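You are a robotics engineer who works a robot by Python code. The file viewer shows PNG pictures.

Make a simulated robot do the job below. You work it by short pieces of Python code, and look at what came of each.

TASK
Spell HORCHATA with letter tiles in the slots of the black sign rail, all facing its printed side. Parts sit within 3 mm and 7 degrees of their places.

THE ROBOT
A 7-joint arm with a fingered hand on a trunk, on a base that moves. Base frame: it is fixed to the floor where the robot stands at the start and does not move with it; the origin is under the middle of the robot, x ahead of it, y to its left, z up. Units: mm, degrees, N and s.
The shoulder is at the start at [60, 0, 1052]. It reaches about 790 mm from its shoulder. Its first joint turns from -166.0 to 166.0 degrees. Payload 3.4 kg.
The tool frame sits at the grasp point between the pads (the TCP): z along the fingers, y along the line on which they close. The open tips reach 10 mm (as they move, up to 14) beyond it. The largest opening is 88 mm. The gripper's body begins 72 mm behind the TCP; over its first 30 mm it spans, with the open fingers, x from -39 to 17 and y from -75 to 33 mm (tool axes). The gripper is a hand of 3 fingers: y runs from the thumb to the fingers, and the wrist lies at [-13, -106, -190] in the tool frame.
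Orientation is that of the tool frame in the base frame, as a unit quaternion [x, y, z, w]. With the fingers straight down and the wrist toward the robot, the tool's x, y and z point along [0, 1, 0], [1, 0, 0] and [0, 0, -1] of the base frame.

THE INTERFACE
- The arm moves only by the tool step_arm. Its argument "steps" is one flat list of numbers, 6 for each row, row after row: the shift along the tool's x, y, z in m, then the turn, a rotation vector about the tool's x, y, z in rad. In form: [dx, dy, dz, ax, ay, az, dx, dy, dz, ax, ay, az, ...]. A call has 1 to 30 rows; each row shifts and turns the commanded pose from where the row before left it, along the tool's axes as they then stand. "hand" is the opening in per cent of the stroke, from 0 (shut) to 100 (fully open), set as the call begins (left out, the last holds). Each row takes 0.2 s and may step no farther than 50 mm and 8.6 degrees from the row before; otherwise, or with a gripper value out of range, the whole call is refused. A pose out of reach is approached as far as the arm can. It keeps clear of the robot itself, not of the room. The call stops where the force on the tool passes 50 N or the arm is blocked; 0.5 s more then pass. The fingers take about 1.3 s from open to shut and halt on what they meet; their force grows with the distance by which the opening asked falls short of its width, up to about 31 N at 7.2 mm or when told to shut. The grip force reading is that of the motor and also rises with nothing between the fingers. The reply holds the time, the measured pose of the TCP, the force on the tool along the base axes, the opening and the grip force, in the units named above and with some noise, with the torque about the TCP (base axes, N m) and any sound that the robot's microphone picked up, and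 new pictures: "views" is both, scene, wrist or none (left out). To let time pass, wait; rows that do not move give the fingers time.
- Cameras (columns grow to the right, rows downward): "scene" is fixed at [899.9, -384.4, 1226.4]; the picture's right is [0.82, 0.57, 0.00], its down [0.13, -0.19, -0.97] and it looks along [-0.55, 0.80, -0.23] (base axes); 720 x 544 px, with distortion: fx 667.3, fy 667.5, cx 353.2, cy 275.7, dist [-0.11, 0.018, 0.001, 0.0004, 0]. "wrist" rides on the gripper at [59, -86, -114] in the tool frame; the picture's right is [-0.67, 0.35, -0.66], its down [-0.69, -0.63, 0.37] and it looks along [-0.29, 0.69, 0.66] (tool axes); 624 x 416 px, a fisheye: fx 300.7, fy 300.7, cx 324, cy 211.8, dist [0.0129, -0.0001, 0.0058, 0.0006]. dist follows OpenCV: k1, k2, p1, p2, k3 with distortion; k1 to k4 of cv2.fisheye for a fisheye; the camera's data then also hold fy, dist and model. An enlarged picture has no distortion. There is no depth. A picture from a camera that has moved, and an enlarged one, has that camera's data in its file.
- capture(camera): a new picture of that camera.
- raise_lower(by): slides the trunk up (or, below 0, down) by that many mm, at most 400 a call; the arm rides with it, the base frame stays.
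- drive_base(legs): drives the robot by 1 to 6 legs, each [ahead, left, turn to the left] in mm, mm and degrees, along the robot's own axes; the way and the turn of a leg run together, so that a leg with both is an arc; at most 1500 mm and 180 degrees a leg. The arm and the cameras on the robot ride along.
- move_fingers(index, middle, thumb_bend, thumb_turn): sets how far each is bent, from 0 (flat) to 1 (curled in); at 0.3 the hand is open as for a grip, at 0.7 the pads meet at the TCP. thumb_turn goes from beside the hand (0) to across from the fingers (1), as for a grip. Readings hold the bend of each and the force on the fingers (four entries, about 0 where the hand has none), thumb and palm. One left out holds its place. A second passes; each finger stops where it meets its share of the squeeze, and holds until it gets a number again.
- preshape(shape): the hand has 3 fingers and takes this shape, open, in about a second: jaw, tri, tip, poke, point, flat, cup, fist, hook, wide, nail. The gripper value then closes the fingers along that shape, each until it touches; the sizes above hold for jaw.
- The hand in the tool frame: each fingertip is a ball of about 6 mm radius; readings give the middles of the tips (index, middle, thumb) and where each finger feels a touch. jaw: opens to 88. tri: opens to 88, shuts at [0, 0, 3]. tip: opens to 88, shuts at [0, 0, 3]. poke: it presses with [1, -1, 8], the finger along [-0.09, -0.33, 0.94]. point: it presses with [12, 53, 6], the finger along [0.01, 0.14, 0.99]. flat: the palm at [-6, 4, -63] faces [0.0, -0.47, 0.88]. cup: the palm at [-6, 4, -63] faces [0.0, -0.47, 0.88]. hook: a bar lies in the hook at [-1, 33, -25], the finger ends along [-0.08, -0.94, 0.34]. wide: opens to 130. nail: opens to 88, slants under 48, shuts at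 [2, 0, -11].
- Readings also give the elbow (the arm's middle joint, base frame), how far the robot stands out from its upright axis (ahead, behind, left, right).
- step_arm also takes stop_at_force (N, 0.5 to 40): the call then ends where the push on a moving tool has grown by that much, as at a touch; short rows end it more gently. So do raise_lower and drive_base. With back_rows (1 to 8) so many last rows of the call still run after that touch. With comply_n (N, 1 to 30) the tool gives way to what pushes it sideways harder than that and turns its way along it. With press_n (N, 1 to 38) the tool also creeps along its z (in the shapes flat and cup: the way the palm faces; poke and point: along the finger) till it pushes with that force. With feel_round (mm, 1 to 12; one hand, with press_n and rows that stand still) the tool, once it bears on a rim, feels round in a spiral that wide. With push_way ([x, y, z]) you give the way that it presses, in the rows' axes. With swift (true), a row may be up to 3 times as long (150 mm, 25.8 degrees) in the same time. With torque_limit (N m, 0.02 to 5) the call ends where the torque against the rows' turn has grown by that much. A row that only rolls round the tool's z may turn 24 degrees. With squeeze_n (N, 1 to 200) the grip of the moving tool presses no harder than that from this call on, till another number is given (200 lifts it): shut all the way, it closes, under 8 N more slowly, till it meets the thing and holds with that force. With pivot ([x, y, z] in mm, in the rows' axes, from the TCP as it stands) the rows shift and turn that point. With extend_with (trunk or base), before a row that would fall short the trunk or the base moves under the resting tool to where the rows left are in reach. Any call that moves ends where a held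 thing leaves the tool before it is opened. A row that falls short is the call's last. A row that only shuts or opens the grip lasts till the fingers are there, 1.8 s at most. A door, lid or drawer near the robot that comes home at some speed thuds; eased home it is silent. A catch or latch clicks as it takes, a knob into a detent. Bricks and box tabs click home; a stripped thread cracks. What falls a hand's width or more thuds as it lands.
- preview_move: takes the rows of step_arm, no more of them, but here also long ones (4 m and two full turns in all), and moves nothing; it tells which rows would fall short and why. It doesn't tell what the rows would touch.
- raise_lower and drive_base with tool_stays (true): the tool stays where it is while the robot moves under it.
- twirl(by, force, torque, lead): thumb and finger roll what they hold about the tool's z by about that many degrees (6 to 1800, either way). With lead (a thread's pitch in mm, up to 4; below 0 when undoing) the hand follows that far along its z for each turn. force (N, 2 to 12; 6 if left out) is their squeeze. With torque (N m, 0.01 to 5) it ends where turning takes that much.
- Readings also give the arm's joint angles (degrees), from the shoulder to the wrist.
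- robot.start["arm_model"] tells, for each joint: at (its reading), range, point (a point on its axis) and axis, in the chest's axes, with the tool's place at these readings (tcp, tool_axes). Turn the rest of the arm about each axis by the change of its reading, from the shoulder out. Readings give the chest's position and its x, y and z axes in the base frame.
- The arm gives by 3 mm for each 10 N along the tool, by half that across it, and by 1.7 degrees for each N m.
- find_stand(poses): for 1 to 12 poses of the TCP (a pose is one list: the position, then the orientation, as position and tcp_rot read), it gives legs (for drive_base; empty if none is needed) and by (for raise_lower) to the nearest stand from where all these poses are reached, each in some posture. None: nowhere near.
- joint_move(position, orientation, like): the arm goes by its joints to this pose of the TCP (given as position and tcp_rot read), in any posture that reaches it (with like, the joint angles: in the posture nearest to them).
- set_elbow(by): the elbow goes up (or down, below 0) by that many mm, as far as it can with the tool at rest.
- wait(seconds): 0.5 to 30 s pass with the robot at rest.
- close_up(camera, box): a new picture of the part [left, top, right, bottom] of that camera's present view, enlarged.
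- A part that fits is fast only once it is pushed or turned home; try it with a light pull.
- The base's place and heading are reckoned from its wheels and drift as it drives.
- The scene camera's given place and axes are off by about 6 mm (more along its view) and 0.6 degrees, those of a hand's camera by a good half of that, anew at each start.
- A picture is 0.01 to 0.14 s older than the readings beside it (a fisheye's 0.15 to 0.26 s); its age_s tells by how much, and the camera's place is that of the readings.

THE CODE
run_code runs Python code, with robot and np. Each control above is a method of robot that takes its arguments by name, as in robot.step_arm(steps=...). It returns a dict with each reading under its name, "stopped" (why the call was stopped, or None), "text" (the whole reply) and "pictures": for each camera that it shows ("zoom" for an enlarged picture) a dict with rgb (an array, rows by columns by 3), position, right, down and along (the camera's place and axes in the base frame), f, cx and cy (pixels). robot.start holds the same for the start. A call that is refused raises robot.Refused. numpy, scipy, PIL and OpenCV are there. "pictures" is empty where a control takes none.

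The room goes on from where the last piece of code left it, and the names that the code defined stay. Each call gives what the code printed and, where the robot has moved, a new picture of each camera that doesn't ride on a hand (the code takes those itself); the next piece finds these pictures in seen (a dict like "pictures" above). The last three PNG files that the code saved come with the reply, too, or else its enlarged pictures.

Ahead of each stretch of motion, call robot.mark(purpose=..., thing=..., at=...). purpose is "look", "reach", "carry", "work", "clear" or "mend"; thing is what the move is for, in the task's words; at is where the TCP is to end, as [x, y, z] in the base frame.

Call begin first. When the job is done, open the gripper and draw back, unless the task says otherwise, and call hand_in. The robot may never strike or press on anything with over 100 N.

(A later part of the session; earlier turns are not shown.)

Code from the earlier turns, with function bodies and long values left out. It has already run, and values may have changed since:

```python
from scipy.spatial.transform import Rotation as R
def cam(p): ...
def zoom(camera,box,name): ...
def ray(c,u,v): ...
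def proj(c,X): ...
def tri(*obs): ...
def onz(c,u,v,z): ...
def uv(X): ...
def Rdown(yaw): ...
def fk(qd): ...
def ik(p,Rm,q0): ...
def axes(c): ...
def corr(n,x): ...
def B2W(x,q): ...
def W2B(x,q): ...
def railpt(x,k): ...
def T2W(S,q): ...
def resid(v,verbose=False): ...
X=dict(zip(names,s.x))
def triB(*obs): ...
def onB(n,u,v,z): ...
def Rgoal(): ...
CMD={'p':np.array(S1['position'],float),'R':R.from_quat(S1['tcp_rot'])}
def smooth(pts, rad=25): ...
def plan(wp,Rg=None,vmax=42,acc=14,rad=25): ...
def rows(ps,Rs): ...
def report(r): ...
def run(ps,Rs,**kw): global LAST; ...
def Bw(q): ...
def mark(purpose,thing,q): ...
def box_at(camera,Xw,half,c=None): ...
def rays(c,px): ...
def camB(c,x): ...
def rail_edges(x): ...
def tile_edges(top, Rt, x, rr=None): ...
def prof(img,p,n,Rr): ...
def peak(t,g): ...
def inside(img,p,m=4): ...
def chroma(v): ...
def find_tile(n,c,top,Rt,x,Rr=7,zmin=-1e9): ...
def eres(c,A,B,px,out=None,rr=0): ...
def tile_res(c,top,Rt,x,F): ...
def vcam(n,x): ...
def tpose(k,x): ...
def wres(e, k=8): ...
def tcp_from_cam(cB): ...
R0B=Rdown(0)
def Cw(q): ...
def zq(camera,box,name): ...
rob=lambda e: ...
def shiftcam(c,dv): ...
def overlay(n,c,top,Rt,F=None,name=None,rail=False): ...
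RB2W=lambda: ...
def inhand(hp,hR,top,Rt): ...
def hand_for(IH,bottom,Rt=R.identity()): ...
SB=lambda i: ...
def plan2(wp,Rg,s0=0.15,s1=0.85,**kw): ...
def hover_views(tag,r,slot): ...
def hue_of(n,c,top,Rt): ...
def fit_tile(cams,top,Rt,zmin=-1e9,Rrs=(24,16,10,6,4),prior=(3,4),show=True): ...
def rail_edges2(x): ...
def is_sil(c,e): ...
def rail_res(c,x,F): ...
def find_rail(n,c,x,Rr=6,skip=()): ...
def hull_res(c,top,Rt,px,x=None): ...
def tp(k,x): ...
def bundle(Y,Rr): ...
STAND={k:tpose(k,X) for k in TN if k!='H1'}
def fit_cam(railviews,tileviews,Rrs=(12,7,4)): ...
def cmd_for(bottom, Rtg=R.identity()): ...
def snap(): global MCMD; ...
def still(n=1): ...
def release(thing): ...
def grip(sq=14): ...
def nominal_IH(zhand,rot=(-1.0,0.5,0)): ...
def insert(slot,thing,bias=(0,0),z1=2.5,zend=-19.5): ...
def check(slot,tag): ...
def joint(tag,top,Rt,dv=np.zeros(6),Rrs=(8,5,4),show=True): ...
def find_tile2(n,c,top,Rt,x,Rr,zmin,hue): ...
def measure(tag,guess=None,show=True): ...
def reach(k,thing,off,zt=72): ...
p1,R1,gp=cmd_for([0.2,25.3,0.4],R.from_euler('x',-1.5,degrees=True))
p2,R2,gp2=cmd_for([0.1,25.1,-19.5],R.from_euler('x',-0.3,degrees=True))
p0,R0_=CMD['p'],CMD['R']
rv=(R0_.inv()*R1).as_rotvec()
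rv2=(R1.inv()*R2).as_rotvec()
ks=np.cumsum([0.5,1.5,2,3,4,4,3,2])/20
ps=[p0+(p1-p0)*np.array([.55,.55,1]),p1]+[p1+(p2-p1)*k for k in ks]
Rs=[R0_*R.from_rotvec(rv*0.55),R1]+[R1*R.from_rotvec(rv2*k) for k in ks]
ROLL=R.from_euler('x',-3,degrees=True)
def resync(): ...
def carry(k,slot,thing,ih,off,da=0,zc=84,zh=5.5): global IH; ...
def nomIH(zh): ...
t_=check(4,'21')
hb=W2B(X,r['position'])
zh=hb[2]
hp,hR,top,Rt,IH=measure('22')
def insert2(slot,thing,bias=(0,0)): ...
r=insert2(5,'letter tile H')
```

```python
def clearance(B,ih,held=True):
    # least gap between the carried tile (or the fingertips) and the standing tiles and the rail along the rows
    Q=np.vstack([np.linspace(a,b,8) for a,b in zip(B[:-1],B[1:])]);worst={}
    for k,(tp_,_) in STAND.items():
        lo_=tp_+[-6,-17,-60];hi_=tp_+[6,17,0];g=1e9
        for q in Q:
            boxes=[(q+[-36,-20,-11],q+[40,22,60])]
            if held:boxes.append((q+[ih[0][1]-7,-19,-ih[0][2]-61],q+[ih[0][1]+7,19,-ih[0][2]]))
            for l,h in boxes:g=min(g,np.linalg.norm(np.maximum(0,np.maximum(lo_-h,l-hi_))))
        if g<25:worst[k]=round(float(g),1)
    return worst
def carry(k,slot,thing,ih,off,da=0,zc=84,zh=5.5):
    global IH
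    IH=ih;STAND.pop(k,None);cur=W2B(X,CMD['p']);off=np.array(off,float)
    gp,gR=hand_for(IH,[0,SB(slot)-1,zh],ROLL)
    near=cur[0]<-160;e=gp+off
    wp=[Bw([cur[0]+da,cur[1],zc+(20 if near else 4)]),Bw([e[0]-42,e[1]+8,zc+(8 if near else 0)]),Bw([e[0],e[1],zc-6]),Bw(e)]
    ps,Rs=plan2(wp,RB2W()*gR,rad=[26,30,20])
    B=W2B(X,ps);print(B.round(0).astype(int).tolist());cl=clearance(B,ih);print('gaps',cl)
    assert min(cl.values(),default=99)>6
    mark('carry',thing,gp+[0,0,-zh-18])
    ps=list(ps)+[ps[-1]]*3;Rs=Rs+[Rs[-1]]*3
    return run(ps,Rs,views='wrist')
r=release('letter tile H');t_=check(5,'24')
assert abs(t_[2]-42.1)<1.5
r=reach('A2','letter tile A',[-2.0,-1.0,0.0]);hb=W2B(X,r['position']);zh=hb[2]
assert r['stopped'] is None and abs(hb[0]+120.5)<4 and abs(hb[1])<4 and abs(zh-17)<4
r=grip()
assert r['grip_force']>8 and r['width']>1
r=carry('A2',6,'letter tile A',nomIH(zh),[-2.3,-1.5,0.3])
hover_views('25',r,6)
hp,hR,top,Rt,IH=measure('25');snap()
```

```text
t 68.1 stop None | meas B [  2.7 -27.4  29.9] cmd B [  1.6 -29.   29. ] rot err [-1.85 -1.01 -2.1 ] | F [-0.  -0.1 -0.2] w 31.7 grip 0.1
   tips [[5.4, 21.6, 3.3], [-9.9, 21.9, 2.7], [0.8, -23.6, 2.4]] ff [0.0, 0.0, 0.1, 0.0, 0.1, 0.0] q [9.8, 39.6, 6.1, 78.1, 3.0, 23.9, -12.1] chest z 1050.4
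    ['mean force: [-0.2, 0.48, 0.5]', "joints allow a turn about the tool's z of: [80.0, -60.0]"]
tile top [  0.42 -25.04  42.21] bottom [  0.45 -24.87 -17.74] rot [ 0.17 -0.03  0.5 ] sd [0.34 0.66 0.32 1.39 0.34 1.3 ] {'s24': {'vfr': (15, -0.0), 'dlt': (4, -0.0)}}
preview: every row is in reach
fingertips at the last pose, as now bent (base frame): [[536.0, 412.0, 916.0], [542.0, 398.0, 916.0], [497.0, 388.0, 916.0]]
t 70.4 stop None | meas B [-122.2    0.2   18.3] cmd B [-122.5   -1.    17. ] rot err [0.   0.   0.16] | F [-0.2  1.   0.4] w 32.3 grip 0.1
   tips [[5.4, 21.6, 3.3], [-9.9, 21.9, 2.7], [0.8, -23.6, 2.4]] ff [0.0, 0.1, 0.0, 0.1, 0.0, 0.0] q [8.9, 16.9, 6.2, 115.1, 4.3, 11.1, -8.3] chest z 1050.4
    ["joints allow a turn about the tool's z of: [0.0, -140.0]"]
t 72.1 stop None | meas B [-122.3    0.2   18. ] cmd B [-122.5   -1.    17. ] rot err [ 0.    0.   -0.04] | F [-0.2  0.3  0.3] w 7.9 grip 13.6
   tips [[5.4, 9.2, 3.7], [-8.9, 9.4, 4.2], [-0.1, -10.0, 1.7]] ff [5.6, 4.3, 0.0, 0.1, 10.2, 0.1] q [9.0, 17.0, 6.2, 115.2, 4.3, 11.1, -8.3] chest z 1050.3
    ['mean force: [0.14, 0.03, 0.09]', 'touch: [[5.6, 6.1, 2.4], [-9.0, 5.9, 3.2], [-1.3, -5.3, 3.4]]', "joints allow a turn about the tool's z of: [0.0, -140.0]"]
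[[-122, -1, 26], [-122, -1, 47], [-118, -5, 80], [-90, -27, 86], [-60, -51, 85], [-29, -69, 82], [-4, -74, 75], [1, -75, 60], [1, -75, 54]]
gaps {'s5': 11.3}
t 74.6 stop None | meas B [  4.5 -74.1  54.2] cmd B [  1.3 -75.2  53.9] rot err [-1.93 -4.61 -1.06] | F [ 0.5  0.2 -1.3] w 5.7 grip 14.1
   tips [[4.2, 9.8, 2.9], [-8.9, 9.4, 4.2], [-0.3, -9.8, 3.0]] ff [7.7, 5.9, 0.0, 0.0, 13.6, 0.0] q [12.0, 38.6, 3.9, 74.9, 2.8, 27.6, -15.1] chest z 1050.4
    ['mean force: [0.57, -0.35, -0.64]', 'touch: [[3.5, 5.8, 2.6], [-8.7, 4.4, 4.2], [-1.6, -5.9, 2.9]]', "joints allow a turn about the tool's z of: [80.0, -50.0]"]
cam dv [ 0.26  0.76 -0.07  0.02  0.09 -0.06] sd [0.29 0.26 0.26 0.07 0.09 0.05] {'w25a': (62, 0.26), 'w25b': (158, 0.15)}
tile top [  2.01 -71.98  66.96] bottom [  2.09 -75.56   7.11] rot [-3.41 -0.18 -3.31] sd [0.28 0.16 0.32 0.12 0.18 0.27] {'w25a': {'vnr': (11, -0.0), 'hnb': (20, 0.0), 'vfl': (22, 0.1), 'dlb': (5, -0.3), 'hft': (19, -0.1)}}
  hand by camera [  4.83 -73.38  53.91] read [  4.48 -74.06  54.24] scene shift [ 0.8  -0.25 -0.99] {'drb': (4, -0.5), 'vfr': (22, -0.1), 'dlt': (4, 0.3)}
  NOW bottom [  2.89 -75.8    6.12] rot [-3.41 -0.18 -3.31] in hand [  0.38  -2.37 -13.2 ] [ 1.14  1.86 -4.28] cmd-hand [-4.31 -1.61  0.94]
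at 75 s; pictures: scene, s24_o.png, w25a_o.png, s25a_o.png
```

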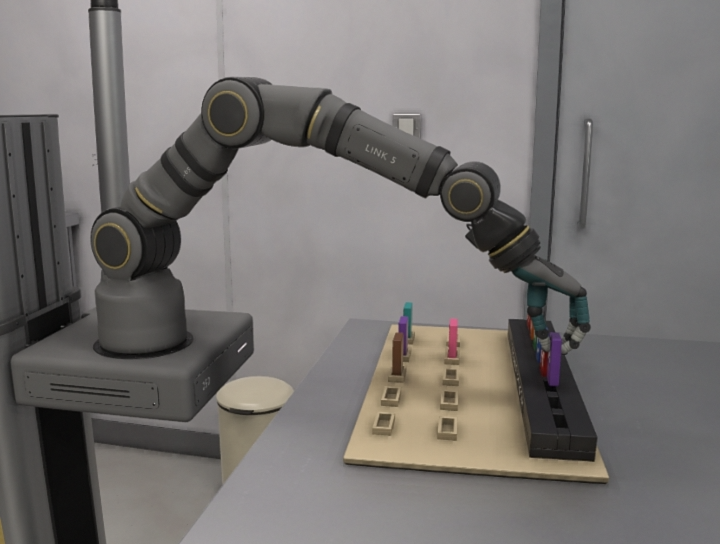

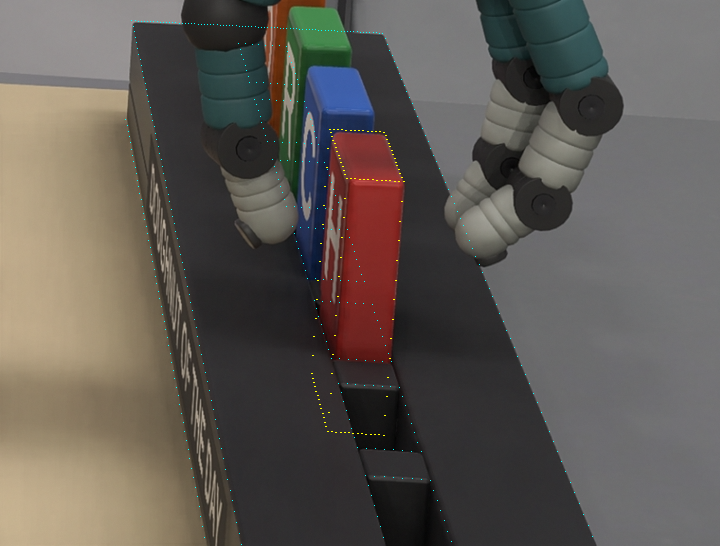

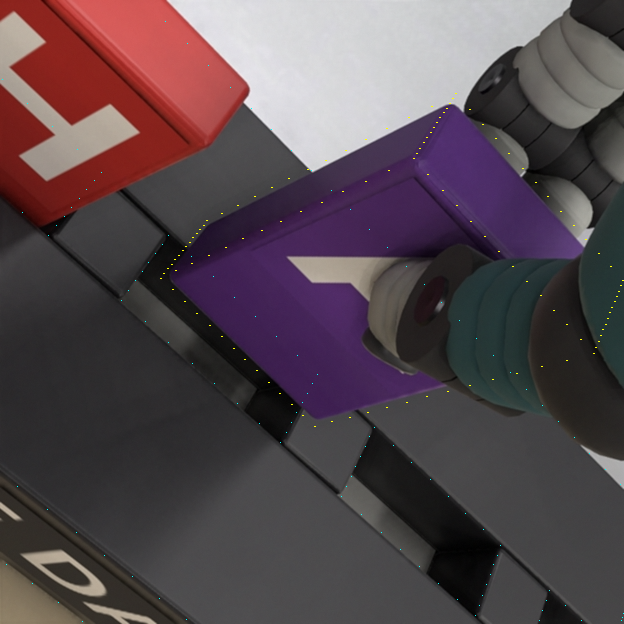

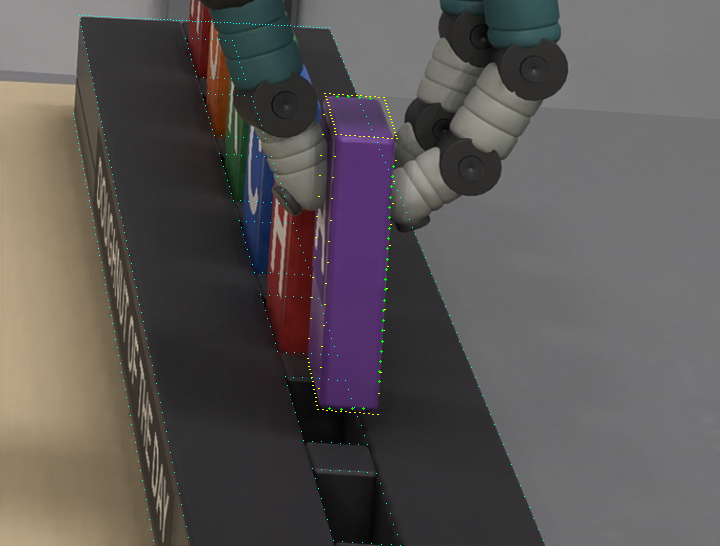

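```python
r=insert2(6,'letter tile A',bias=(0.3,0))
zoom('scene',box_at('scene',Bw([0,-75,15]),45,'s0'),'s26')
```

```text
t 77.3 stop None | meas B [  0.8 -75.5  29.7] cmd B [ -1.2 -77.1  28.5] rot err [-1.94 -0.95 -4.21] | F [1.9 0.1 0.1] w 5.6 grip 13.7
   tips [[6.2, 10.7, 2.2], [-8.0, 9.0, 2.8], [-0.3, -9.8, 3.0]] ff [7.8, 7.2, 0.0, 0.0, 13.8, 0.0] q [19.2, 41.3, 11.3, 75.8, 7.2, 26.0, -24.0] chest z 1050.4
    ['touch: [[5.0, 5.2, 3.3], [-7.4, 5.7, 2.6], [-1.3, -6.2, 3.1]]', "joints allow a turn about the tool's z of: [90.0, -50.0]"]
s26 (546, 720, 3) {'position': array([ 899.9, -384.4, 1226.4]), 'right': array([0.824 , 0.5666, 0.    ]), 'down': array([ 0.1319, -0.1918, -0.9725]), 'along': array([-0.5511,  0.8013, -0.2328]), 'f': 3849.8, 'cx': -799.0, 'cy': -308.8, 'age_s': 0.029}
at 77 s; pictures: scene, s26.png
```

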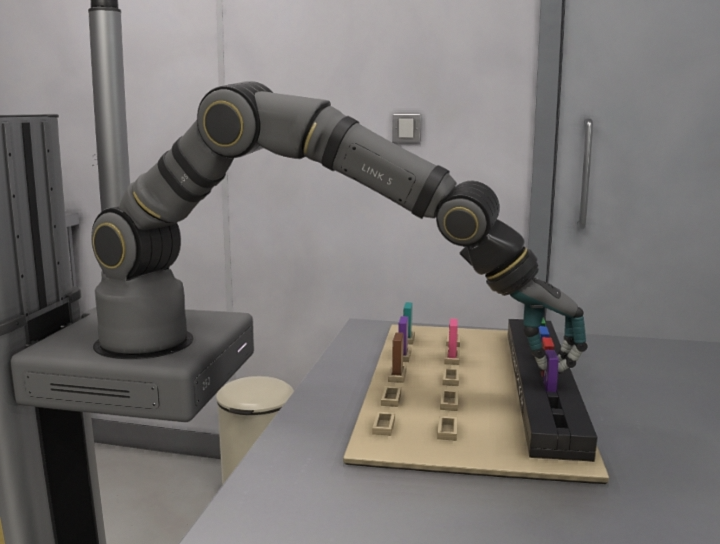

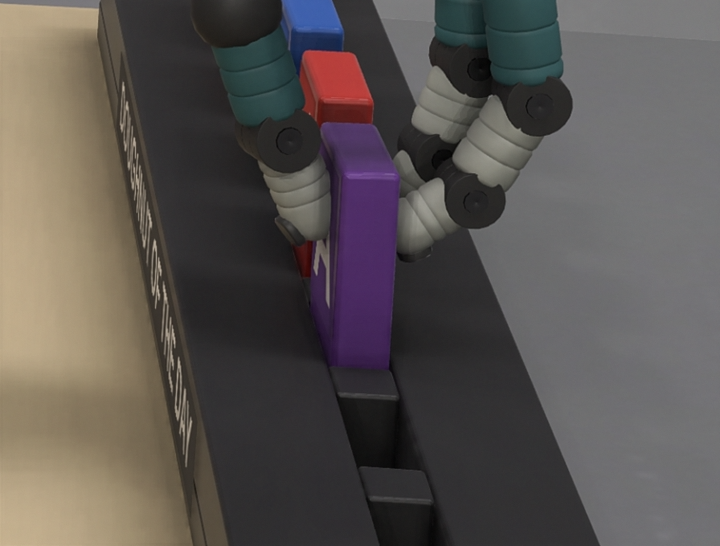

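```python
r=release('letter tile A');t_=check(6,'27')
assert abs(t_[2]-42.1)<1.5
r=reach('T','letter tile T',[-2.0,-0.3,-0.5]);hb=W2B(X,r['position']);zh=hb[2]
assert r['stopped'] is None and abs(hb[0]+195.5)<4 and abs(hb[1]-160)<4 and abs(zh-17)<4
r=grip()
assert r['grip_force']>8 and r['width']>1
def nomIH(zh): return np.array([0.2,-2.8,-(30.8-zh)]),R0B.inv()*R.from_rotvec(np.radians([1.4,2.2,-2.3]))
r=carry('T',7,'letter tile T',nomIH(zh),[-3.0,-1.5,0.3])
hover_views('28',r,7)
hp,hR,top,Rt,IH=measure('28');snap()
```

```text
t 78.6 stop None | meas B [  0.3 -75.4  29.4] cmd B [ -1.2 -77.1  28.5] rot err [-1.94 -0.95 -4.21] | F [-0.2  1.   0.1] w 31.5 grip 0.1
   tips [[6.1, 22.1, 3.8], [-9.6, 23.2, 2.0], [0.0, -22.6, 2.4]] ff [0.0, 0.1, 0.0, 0.0, 0.0, 0.1] q [19.3, 41.3, 11.3, 75.9, 7.2, 26.0, -24.1] chest z 1050.4
    ['mean force: [0.57, -0.01, 0.19]', "joints allow a turn about the tool's z of: [90.0, -50.0]"]
tile top [  0.47 -75.06  42.14] bottom [  0.41 -74.93 -17.81] rot [0.12 0.06 0.52] sd [0.33 0.66 0.32 1.4  0.34 1.3 ] {'s27': {'vfr': (15, 0.0), 'dlt': (4, 0.0)}}
preview: every row is in reach
fingertips at the last pose, as now bent (base frame): [[397.0, 524.0, 915.0], [404.0, 511.0, 916.0], [359.0, 499.0, 917.0]]
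t 82.7 stop None | meas B [-196.4  158.2   19.1] cmd B [-197.5  159.7   16.5] rot err [ 0.   0.  -0.1] | F [-0.5  0.1 -0.6] w 31.9 grip 0.1
   tips [[6.1, 22.1, 3.8], [-9.6, 23.2, 2.0], [0.0, -22.6, 2.4]] ff [0.0, 0.0, 0.0, 0.0, 0.0, 0.1] q [-27.8, 8.3, -2.1, 126.6, -54.2, 17.8, 73.4] chest z 1050.4
    ["joints allow a turn about the tool's z of: [170.0, 0.0]"]
t 84.4 stop None | meas B [-196.5  158.4   19.1] cmd B [-197.5  159.7   16.5] rot err [-0.1   0.06 -0.1 ] | F [0.9 0.5 0.3] w 4.8 grip 13.5
   tips [[5.0, 6.8, 3.6], [-9.1, 8.2, 3.0], [0.2, -12.0, 1.9]] ff [10.6, 3.2, 0.0, 0.0, 13.0, 0.0] q [-27.8, 8.3, -2.1, 126.7, -54.3, 17.8, 73.6] chest z 1050.3
    ['mean force: [-0.01, 0.02, 0.1]', 'touch: [[5.2, 3.4, 4.0], [-8.6, 4.6, 3.7], [-0.1, -7.6, 2.0]]', "joints allow a turn about the tool's z of: [170.0, 0.0]"]
[[-198, 160, 26], [-198, 160, 50], [-197, 159, 87], [-180, 129, 103], [-160, 93, 101], [-139, 56, 100], [-119, 20, 98], [-99, -16, 96], [-78, -52, 95], [-58, -89, 93], [-32, -118, 88], [-6, -124, 77], [0, -125, 61], [0, -125, 54]]
gaps {'A1': 24.8, 'N': 19.5, 's6': 11.4}
t 88.4 stop None | meas B [   3.5 -122.8   55.6] cmd B [   0.3 -125.3   54.2] rot err [-1.97 -4.45 -2.3 ] | F [-0.7  0.6  0.3] w 2.6 grip 13.7
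   tips [[4.0, 6.9, 4.2], [-9.7, 8.2, 2.6], [-1.8, -12.9, 2.4]] ff [9.9, 3.8, 0.0, 0.0, 13.6, 0.0] q [14.4, 41.2, -1.4, 70.3, 17.1, 31.2, -31.4] chest z 1050.4
    ['mean force: [0.31, -0.11, -0.18]', 'touch: [[3.7, 2.6, 3.6], [-9.5, 4.4, 3.0], [-1.2, -7.5, 2.8]]', "joints allow a turn about the tool's z of: [90.0, -40.0]"]
cam dv [ 0.48  1.41  0.97 -0.02  0.04 -0.01] sd [0.3  0.26 0.27 0.07 0.09 0.05] {'w28a': (53, 0.25), 'w28b': (134, 0.13)}
tile top [  -0.3  -122.34   66.99] bottom [  -0.08 -126.6     7.19] rot [-4.07 -0.04  4.66] sd [0.3  0.17 0.37 0.13 0.18 0.23] {'w28a': {'vnr': (10, -0.0), 'hnb': (20, -0.0), 'vfl': (22, 0.1), 'dlb': (5, -0.0), 'hft': (21, -0.0)}}
  hand by camera [   4.59 -122.83   55.71] read [   3.49 -122.78   55.64] scene shift [ 0.22 -0.   -0.6 ] {'drb': (4, 0.2), 'vfr': (22, 0.2), 'dlt': (4, 0.2)}
  NOW bottom [   0.14 -126.6     6.59] rot [-4.07 -0.04  4.66] in hand [ -0.22  -4.51 -11.44] [0.53 1.74 2.4 ] cmd-hand [-4.56 -2.5  -0.95]
at 88 s; pictures: scene, s27_o.png, w28a_o.png, s28a_o.png
```

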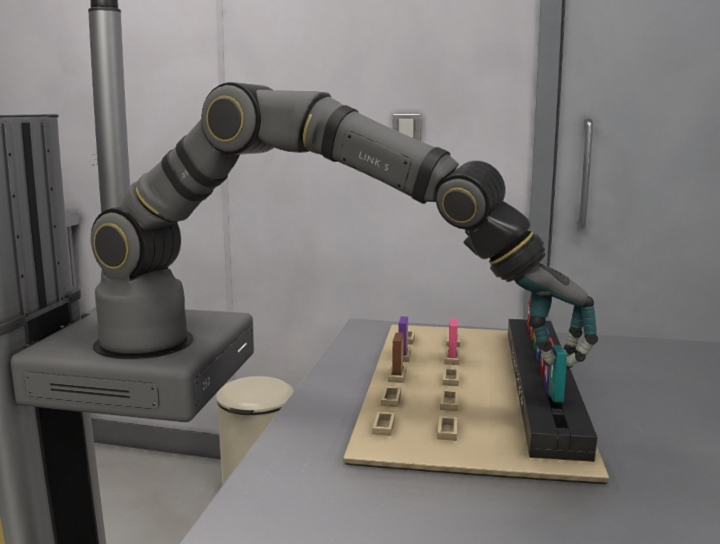

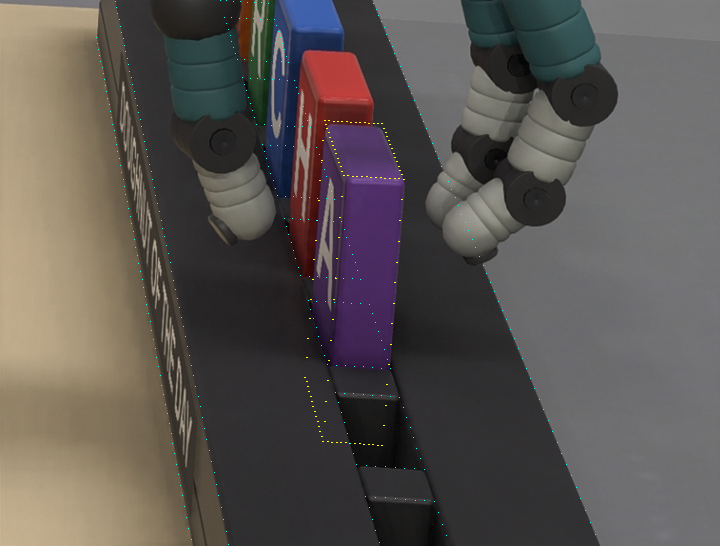

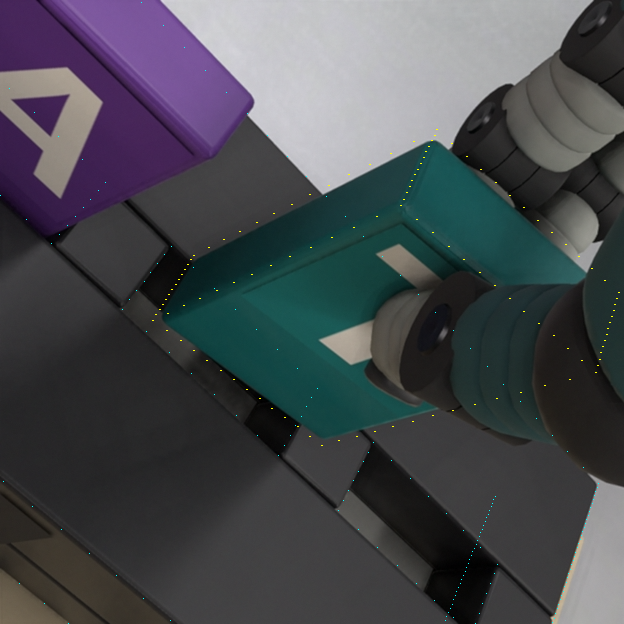

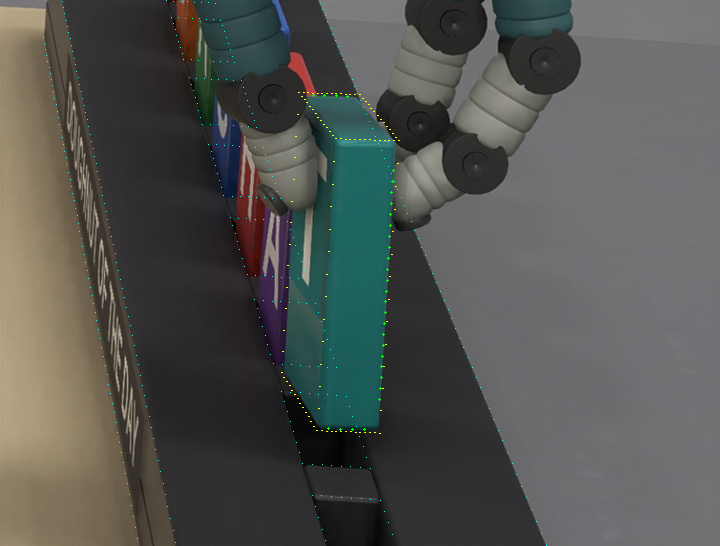

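```python
r=insert2(7,'letter tile T',bias=(0.3,0))
zoom('scene',box_at('scene',Bw([0,-125,15]),45,'s0'),'s29')
```

```text
t 91.1 stop None | meas B [   2.8 -125.    32.3] cmd B [   0.6 -127.6   28.4] rot err [-2.15 -0.41  2.38] | F [0.5 0.3 2.1] w 2.9 grip 14.1
   tips [[4.0, 6.9, 4.2], [-9.7, 8.2, 2.6], [-1.8, -12.9, 2.4]] ff [10.7, 4.1, 0.1, 0.0, 14.4, 0.1] q [15.8, 43.3, -0.5, 71.7, 19.7, 28.2, -28.9] chest z 1050.4
    ['touch: [[3.9, 4.3, 4.4], [-9.9, 3.4, 2.1], [-0.9, -7.8, 3.1]]', "joints allow a turn about the tool's z of: [80.0, -50.0]"]
s29 (546, 720, 3) {'position': array([ 899.9, -384.4, 1226.4]), 'right': array([0.824 , 0.5666, 0.    ]), 'down': array([ 0.1319, -0.1918, -0.9725]), 'along': array([-0.5511,  0.8013, -0.2328]), 'f': 3836.4, 'cx': -825.8, 'cy': -395.1, 'age_s': 0.044}
at 91 s; pictures: scene, s29.png
```

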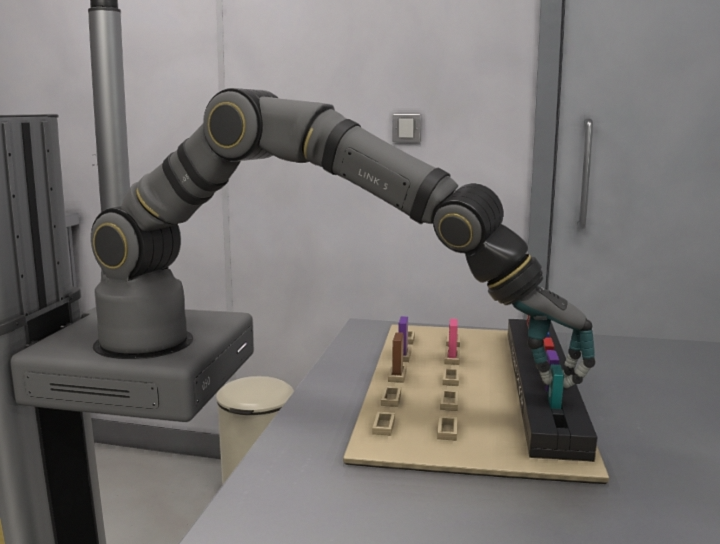

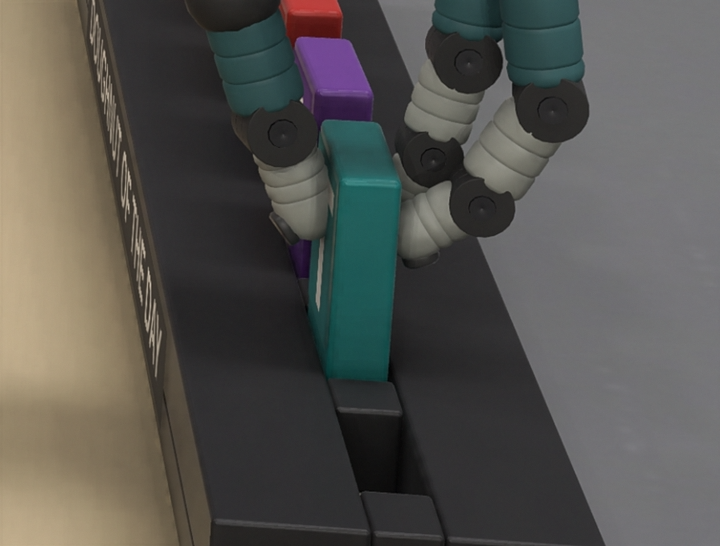

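```python
r=release('letter tile T');t_=check(7,'30')
assert abs(t_[2]-42.1)<1.5
r=reach('A1','letter tile A',[-1.5,0.0,-1.5]);hb=W2B(X,r['position']);zh=hb[2]
assert r['stopped'] is None and abs(hb[0]+195.5)<4 and abs(hb[1]-80)<4 and abs(zh-17)<4
r=grip()
assert r['grip_force']>8 and r['width']>1
def nomIH(zh): return np.array([0.1,-3.3,-(30.8-zh)]),R0B.inv()*R.from_rotvec(np.radians([1.2,2.0,-1.0]))
r=carry('A1',8,'letter tile A',nomIH(zh),[-3.5,-2.0,0.0])
hover_views('31',r,8)
hp,hR,top,Rt,IH=measure('31');snap()
```

```text
t 92.6 stop None | meas B [   2.4 -124.6   29.8] cmd B [   0.6 -127.6   28.4] rot err [-1.93 -0.28  2.47] | F [-0.6 -0.1  0.3] w 31.4 grip 0.0
   tips [[5.4, 22.6, 4.7], [-8.5, 22.8, 3.9], [-0.5, -24.2, 3.6]] ff [0.0, 0.0, 0.1, 0.0, 0.0, 0.0] q [15.8, 43.4, -0.5, 71.8, 19.8, 28.1, -28.9] chest z 1050.4
    ['mean force: [0.3, -0.01, 1.19]', "joints allow a turn about the tool's z of: [80.0, -50.0]"]
tile top [  -0.1  -124.97   42.02] bottom [  -0.13 -124.99  -17.93] rot [-0.02  0.03 -0.21] sd [0.33 0.65 0.32 1.4  0.33 1.29] {'s30': {'vfr': (15, -0.0), 'dlt': (4, -0.0)}}
preview: every row is in reach
fingertips at the last pose, as now bent (base frame): [[434.0, 452.0, 914.0], [440.0, 440.0, 914.0], [394.0, 427.0, 915.0]]
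t 96.6 stop None | meas B [-196.7   82.2   18.2] cmd B [-197.    80.    15.5] rot err [-0.1   0.06  0.06] | F [ 0.6 -0.5 -0.1] w 31.3 grip 0.0
   tips [[5.4, 22.6, 4.7], [-8.5, 22.8, 3.9], [0.5, -23.1, 3.0]] ff [0.1, 0.0, 0.0, 0.0, 0.0, 0.1] q [-18.3, 4.0, -6.5, 132.4, -41.0, 9.4, 49.8] chest z 1050.4
    ["joints allow a turn about the tool's z of: [0.0, 0.0]"]
t 98.2 stop None | meas B [-196.7   81.8   17.9] cmd B [-197.    80.    15.5] rot err [-0.1   0.06  0.06] | F [ 0.5 -0.1 -0.4] w 4.7 grip 13.8
   tips [[4.2, 8.0, 3.9], [-8.7, 9.4, 3.2], [-0.1, -11.1, 3.1]] ff [11.2, 4.2, 0.1, 0.1, 15.1, 0.1] q [-18.2, 4.0, -6.6, 132.4, -41.0, 9.3, 49.7] chest z 1050.3
    ['mean force: [-0.01, -0.1, 0.51]', 'touch: [[3.8, 5.4, 3.9], [-9.4, 4.6, 3.3], [-0.7, -7.0, 3.7]]', "joints allow a turn about the tool's z of: [0.0, 0.0]"]
[[-197, 80, 25], [-197, 80, 47], [-197, 80, 83], [-182, 56, 103], [-161, 22, 101], [-140, -11, 100], [-119, -45, 98], [-98, -78, 96], [-77, -112, 95], [-56, -145, 93], [-28, -170, 87], [-5, -175, 75], [0, -176, 59], [0, -176, 53]]
gaps {'s7': 11.8}
t 102.7 stop None | meas B [   1.  -175.8   52.8] cmd B [   0.2 -175.8   53. ] rot err [-2.04 -4.13 -0.8 ] | F [-0.2 -0.2 -1.2] w 3.4 grip 13.8
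   tips [[0.8, 7.9, 4.5], [-9.9, 7.5, 3.3], [-1.5, -10.7, 3.6]] ff [11.8, 3.8, 0.0, 0.0, 14.5, 0.0] q [14.7, 45.6, -10.4, 64.3, 30.7, 35.8, -42.2] chest z 1050.4
    ['mean force: [0.0, 0.0, -0.52]', 'touch: [[1.0, 4.8, 3.9], [-7.9, 3.9, 2.3], [-0.7, -8.3, 2.9]]', "joints allow a turn about the tool's z of: [80.0, -30.0]"]
cam dv [ 1.01  0.03  0.18 -0.01  0.03  0.06] sd [0.28 0.32 0.27 0.09 0.09 0.07] {'w31a': (28, 0.13), 'w31b': (69, 0.15)}
tile top [  -1.96 -176.7    66.24] bottom [  -0.19 -184.46    6.82] rot [-7.37 -1.99 -4.44] sd [0.26 0.16 0.32 0.12 0.16 0.3 ] {'w31a': {'vnr': (11, -0.0), 'hnb': (21, -0.0), 'vfl': (22, 0.0), 'dlb': (5, -0.1), 'hft': (17, -0.2)}}
  hand by camera [   2.92 -176.05   52.22] read [   0.98 -175.75   52.84] scene shift [ 0.07  0.07 -0.26] {'drb': (5, 0.5), 'vfr': (22, 0.2), 'dlt': (4, -0.1)}
  NOW bottom [  -0.11 -184.39    6.56] rot [-7.37 -1.99 -4.44] in hand [ -1.61  -4.42 -14.11] [-3.23  0.23 -5.34] cmd-hand [-2.75  0.16  1.02]
at 103 s; pictures: scene, s30_o.png, w31a_o.png, s31a_o.png
```

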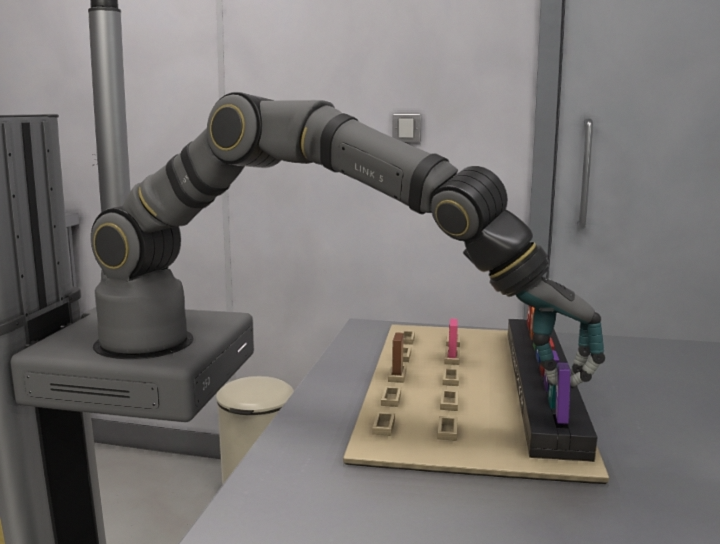

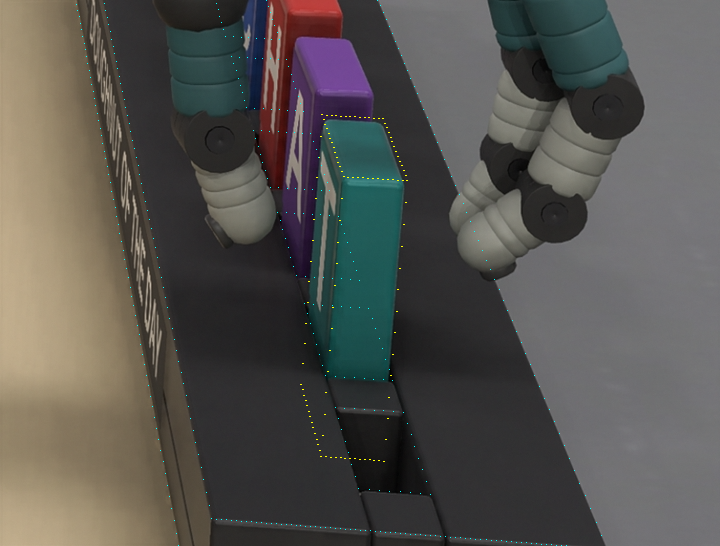

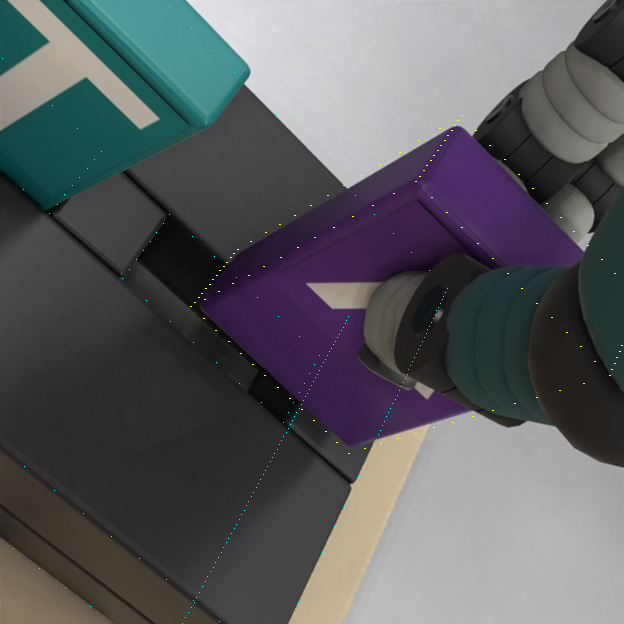

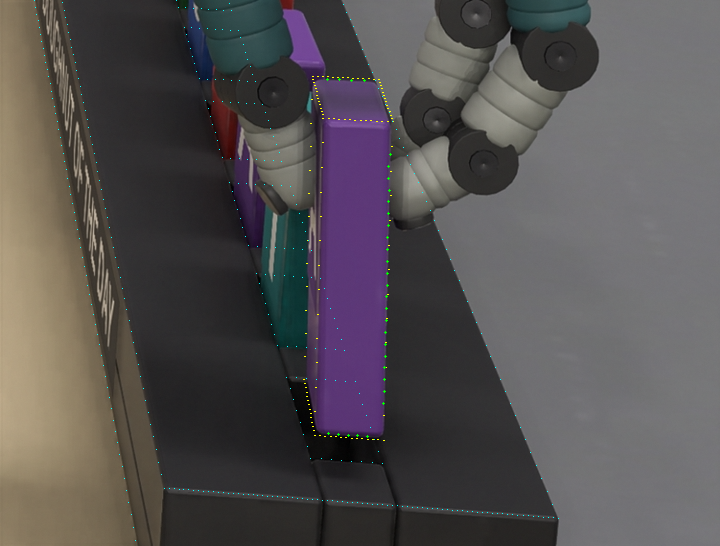

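```python
p1,R1,gp=cmd_for([0,-175.7,3.6],ROLL)
mark('carry','letter tile A',gp+[0,0,-21.6])
rv=(CMD['R'].inv()*R1).as_rotvec();p0=CMD['p']
ks=((0.3,0.1),(0.7,0.45),(1,1),(1,1),(1,1),(1,1))
ps=[p0+(p1-p0)*np.array([k,k,kz]) for k,kz in ks];Rs=[CMD['R']*R.from_rotvec(rv*k) for k,_ in ks]
r=run(ps,Rs,views='wrist');hover_views('32',r,8)
hp,hR,top,Rt,IH=measure('32');snap()
```

```text
t 104.6 stop None | meas B [   3.3 -169.9   49.7] cmd B [   1.5 -170.3   50.4] rot err [ 0.22  0.13 -5.39] | F [-0.   0.4  0.6] w 3.6 grip 14.1
   tips [[4.7, 6.1, 3.2], [-8.7, 9.9, 3.9], [-2.9, -10.9, 3.6]] ff [8.4, 6.1, 0.0, 0.0, 14.5, 0.0] q [18.3, 49.7, -7.4, 56.6, 32.3, 44.4, -45.0] chest z 1050.4
    ['mean force: [-0.01, 0.09, -0.27]', 'touch: [[4.9, 2.3, 2.6], [-9.8, 6.6, 3.6], [-2.2, -7.3, 2.5]]', "joints allow a turn about the tool's z of: [80.0, -20.0]"]
cam dv [-0.69  0.86  1.07 -0.01  0.11  0.16] sd [0.3  0.35 0.25 0.09 0.09 0.06] {'w32a': (20, 0.1), 'w32b': (80, 0.17)}
tile top [   0.39 -173.3    64.83] bottom [  -1.53 -172.73    4.91] rot [ 0.84  1.73 18.45] sd [0.44 0.2  0.59 0.17 0.25 0.21] {'w32a': {'vnr': (5, -0.3), 'hnb': (19, -0.1), 'vfl': (22, -0.1), 'dlb': (5, 0.1), 'hft': (19, 0.0)}}
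  hand by camera [   3.75 -169.56   50.45] read [   3.29 -169.87   49.74] scene shift [ 0.21 -0.17 -1.05] {'drb': (4, 0.5), 'vfr': (22, -0.0), 'dlt': (2, 1.0)}
  NOW bottom [  -1.32 -172.9     3.86] rot [ 0.84  1.73 18.45] in hand [ -3.35  -3.73 -14.38] [ 0.72  1.6  12.95] cmd-hand [-2.45 -0.59  0.99]
at 105 s; pictures: scene, w32a_o.png, s32a_o.png
```

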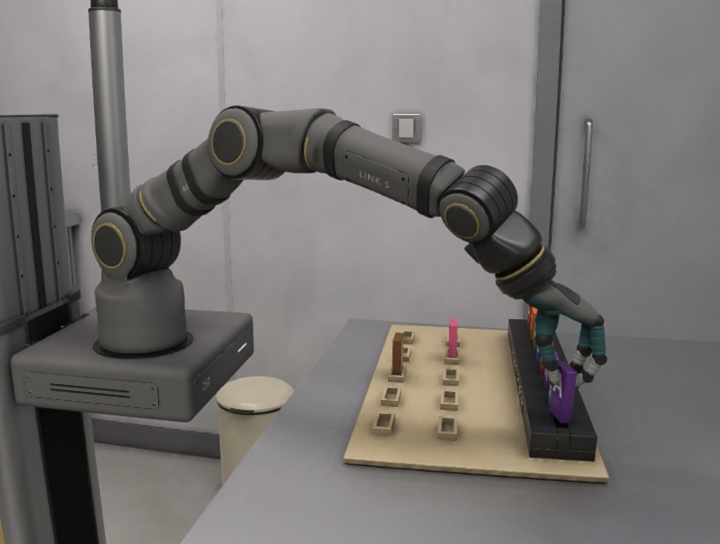

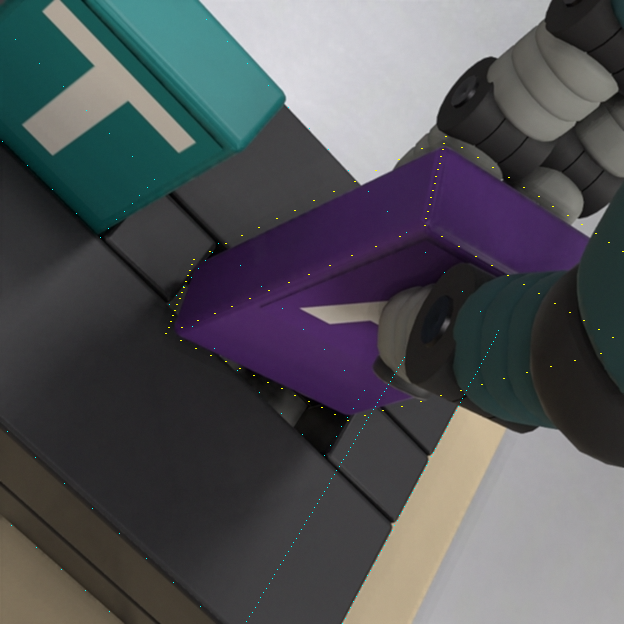

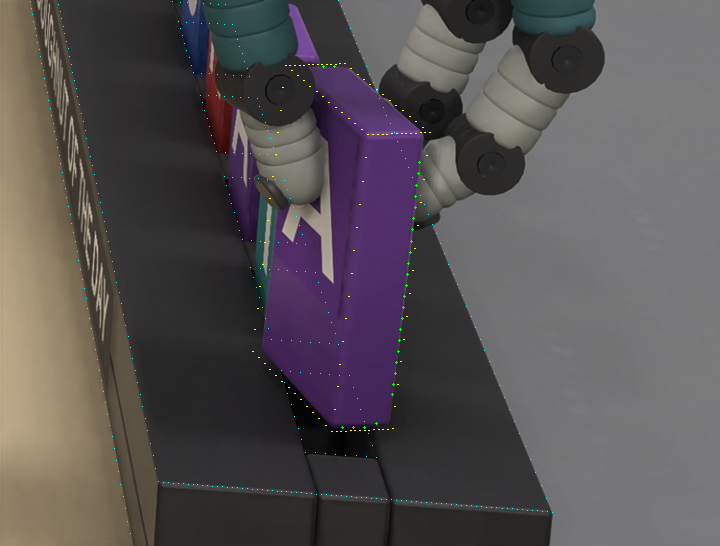

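```python
r=robot.wait(seconds=1.0);LAST=r;report(r)
hover_views('33',r,8)
hp,hR,top,Rt,IH=measure('33',guess=(IH[0],R0B.inv()*R.from_rotvec(np.radians([0,1.6,7]))));snap()
```

```text
t 105.6 stop None | meas B [   3.4 -169.7   50.2] cmd B [   1.5 -170.3   50.4] rot err [ 0.22  0.13 -5.39] | F [-0.3 -0.5  0.1] w 3.0 grip 14.1
   tips [[7.1, 6.4, 4.3], [-9.2, 9.5, 3.4], [-1.4, -11.0, 2.8]] ff [9.2, 5.0, 0.0, 0.0, 14.2, 0.1] q [18.3, 49.7, -7.4, 56.6, 32.2, 44.5, -44.9] chest z 1050.4
    ['mean force: [-0.05, -0.26, -0.12]', 'touch: [[6.3, 3.5, 4.3], [-10.1, 4.6, 3.7], [-0.9, -7.7, 3.1]]']
cam dv [-0.6   0.88  1.17 -0.03  0.13  0.14] sd [0.29 0.39 0.2  0.1  0.08 0.05] {'w33a': (27, 0.15), 'w33b': (74, 0.15)}
tile top [   0.08 -170.94   65.21] bottom [  -1.24 -171.94    5.28] rot [-0.83  1.35 10.63] sd [0.33 0.15 0.43 0.13 0.2  0.24] {'w33a': {'vnr': (9, 0.0), 'hnb': (20, -0.0), 'vfl': (22, -0.0), 'dlb': (5, -0.0), 'hft': (18, -0.0)}}
  hand by camera [   3.92 -169.35   51.05] read [   3.38 -169.69   50.24] scene shift [ 0.61 -0.13 -0.9 ] {'drb': (4, -0.2), 'vfr': (22, -0.0), 'dlt': (3, 0.2)}
  NOW bottom [  -0.63 -172.06    4.38] rot [-0.83  1.35 10.63] in hand [ -1.17  -4.   -14.16] [-0.94  1.26  5.15] cmd-hand [-3.02 -0.85  0.25]
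at 106 s; pictures: scene, w33a_o.png, s33a_o.png
```

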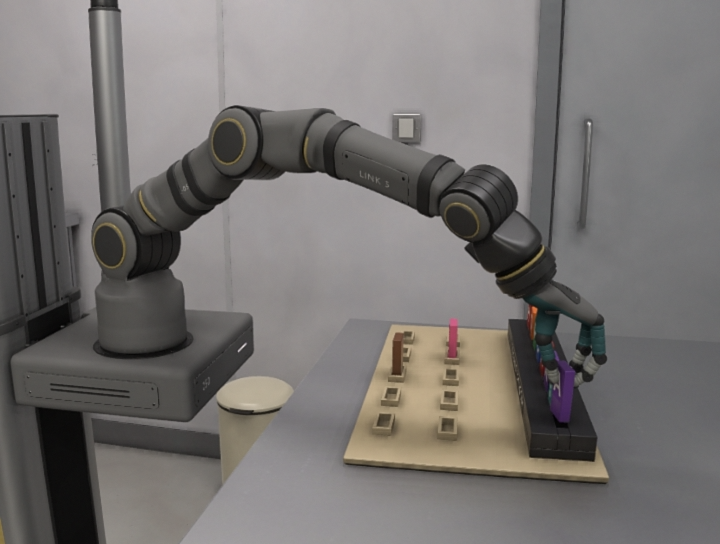

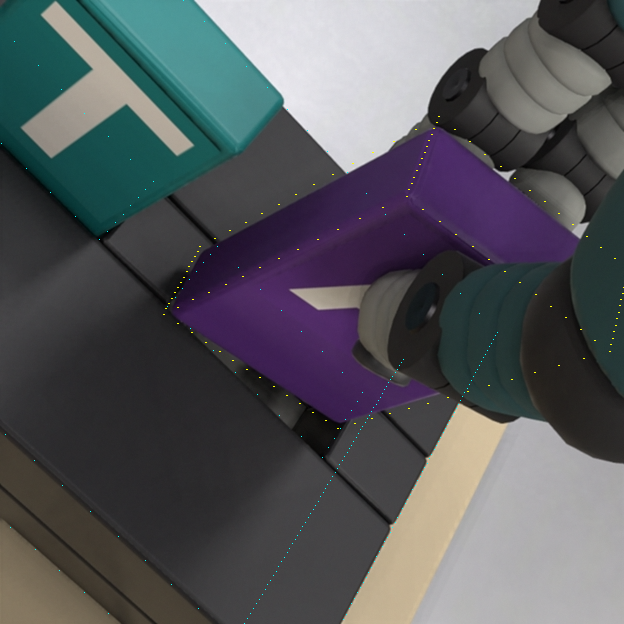

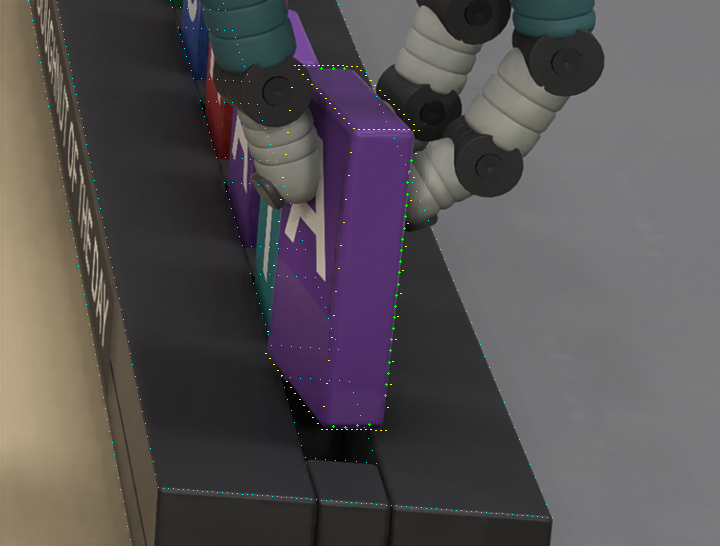

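```python
IH=(IH[0],R0B.inv()*R.from_rotvec(np.radians([-0.9,1.3,4.2])))
p1,R1,gp=cmd_for([0,-175.7,3.6],ROLL)
mark('mend','letter tile A',gp+[0,0,-21.6])
rv=(CMD['R'].inv()*R1).as_rotvec();p0=CMD['p']
ks=((0.2,0.0),(0.5,0.2),(0.8,0.6),(1,1),(1,1),(1,1),(1,1))
ps=[p0+(p1-p0)*np.array([k,k,kz]) for k,kz in ks];Rs=[CMD['R']*R.from_rotvec(rv*k) for k,_ in ks]
r=run(ps,Rs,views='wrist');hover_views('34',r,8)
hp,hR,top,Rt,IH=measure('34');snap()
```

```text
t 107.1 stop None | meas B [   3.8 -171.9   51.1] cmd B [   1.4 -173.1   49.6] rot err [-1.47 -1.92  4.19] | F [ 0.9 -0.3  0. ] w 3.1 grip 14.4
   tips [[0.7, 9.7, 4.4], [-8.4, 6.7, 3.0], [1.7, -10.7, 3.6]] ff [11.3, 3.3, 0.0, 0.0, 13.6, 0.1] q [12.7, 46.0, -12.7, 64.0, 30.1, 35.6, -34.9] chest z 1050.4
    ['mean force: [0.01, -0.18, 0.12]', 'touch: [[2.4, 5.6, 3.6], [-8.5, 3.4, 2.9], [0.8, -6.9, 3.3]]', "joints allow a turn about the tool's z of: [80.0, -40.0]"]
cam dv [ 0.76 -1.19 -0.07  0.01  0.11  0.31] sd [0.3  0.33 0.24 0.09 0.09 0.07] {'w34a': (23, 0.38), 'w34b': (74, 0.33)}
tile top [   2.   -171.24   63.73] bottom [  -2.36 -174.23    4.01] rot [ -3.32   3.84 -12.78] sd [0.23 0.15 0.29 0.12 0.18 0.32] {'w34a': {'vnr': (13, 0.1), 'hnb': (21, -0.0), 'vfl': (22, 0.0), 'dlb': (5, 0.1), 'hft': (17, 0.1)}}
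  hand by camera [   5.07 -171.74   49.79] read [   3.76 -171.88   51.14] scene shift [-1.63 -0.02 -0.02] {'vnr': (22, -0.2), 'drb': (5, 0.1), 'vfl': (11, -2.2), 'hfb': (1, 3.7), 'dlt': (3, 0.4)}
  NOW bottom [  -3.99 -174.25    3.99] rot [ -3.32   3.84 -12.78] in hand [ -0.17  -2.72 -14.02] [-1.7   5.39 -8.73] cmd-hand [-2.06 -1.3  -0.13]
at 107 s; pictures: scene, w34a_o.png, s34a_o.png
```

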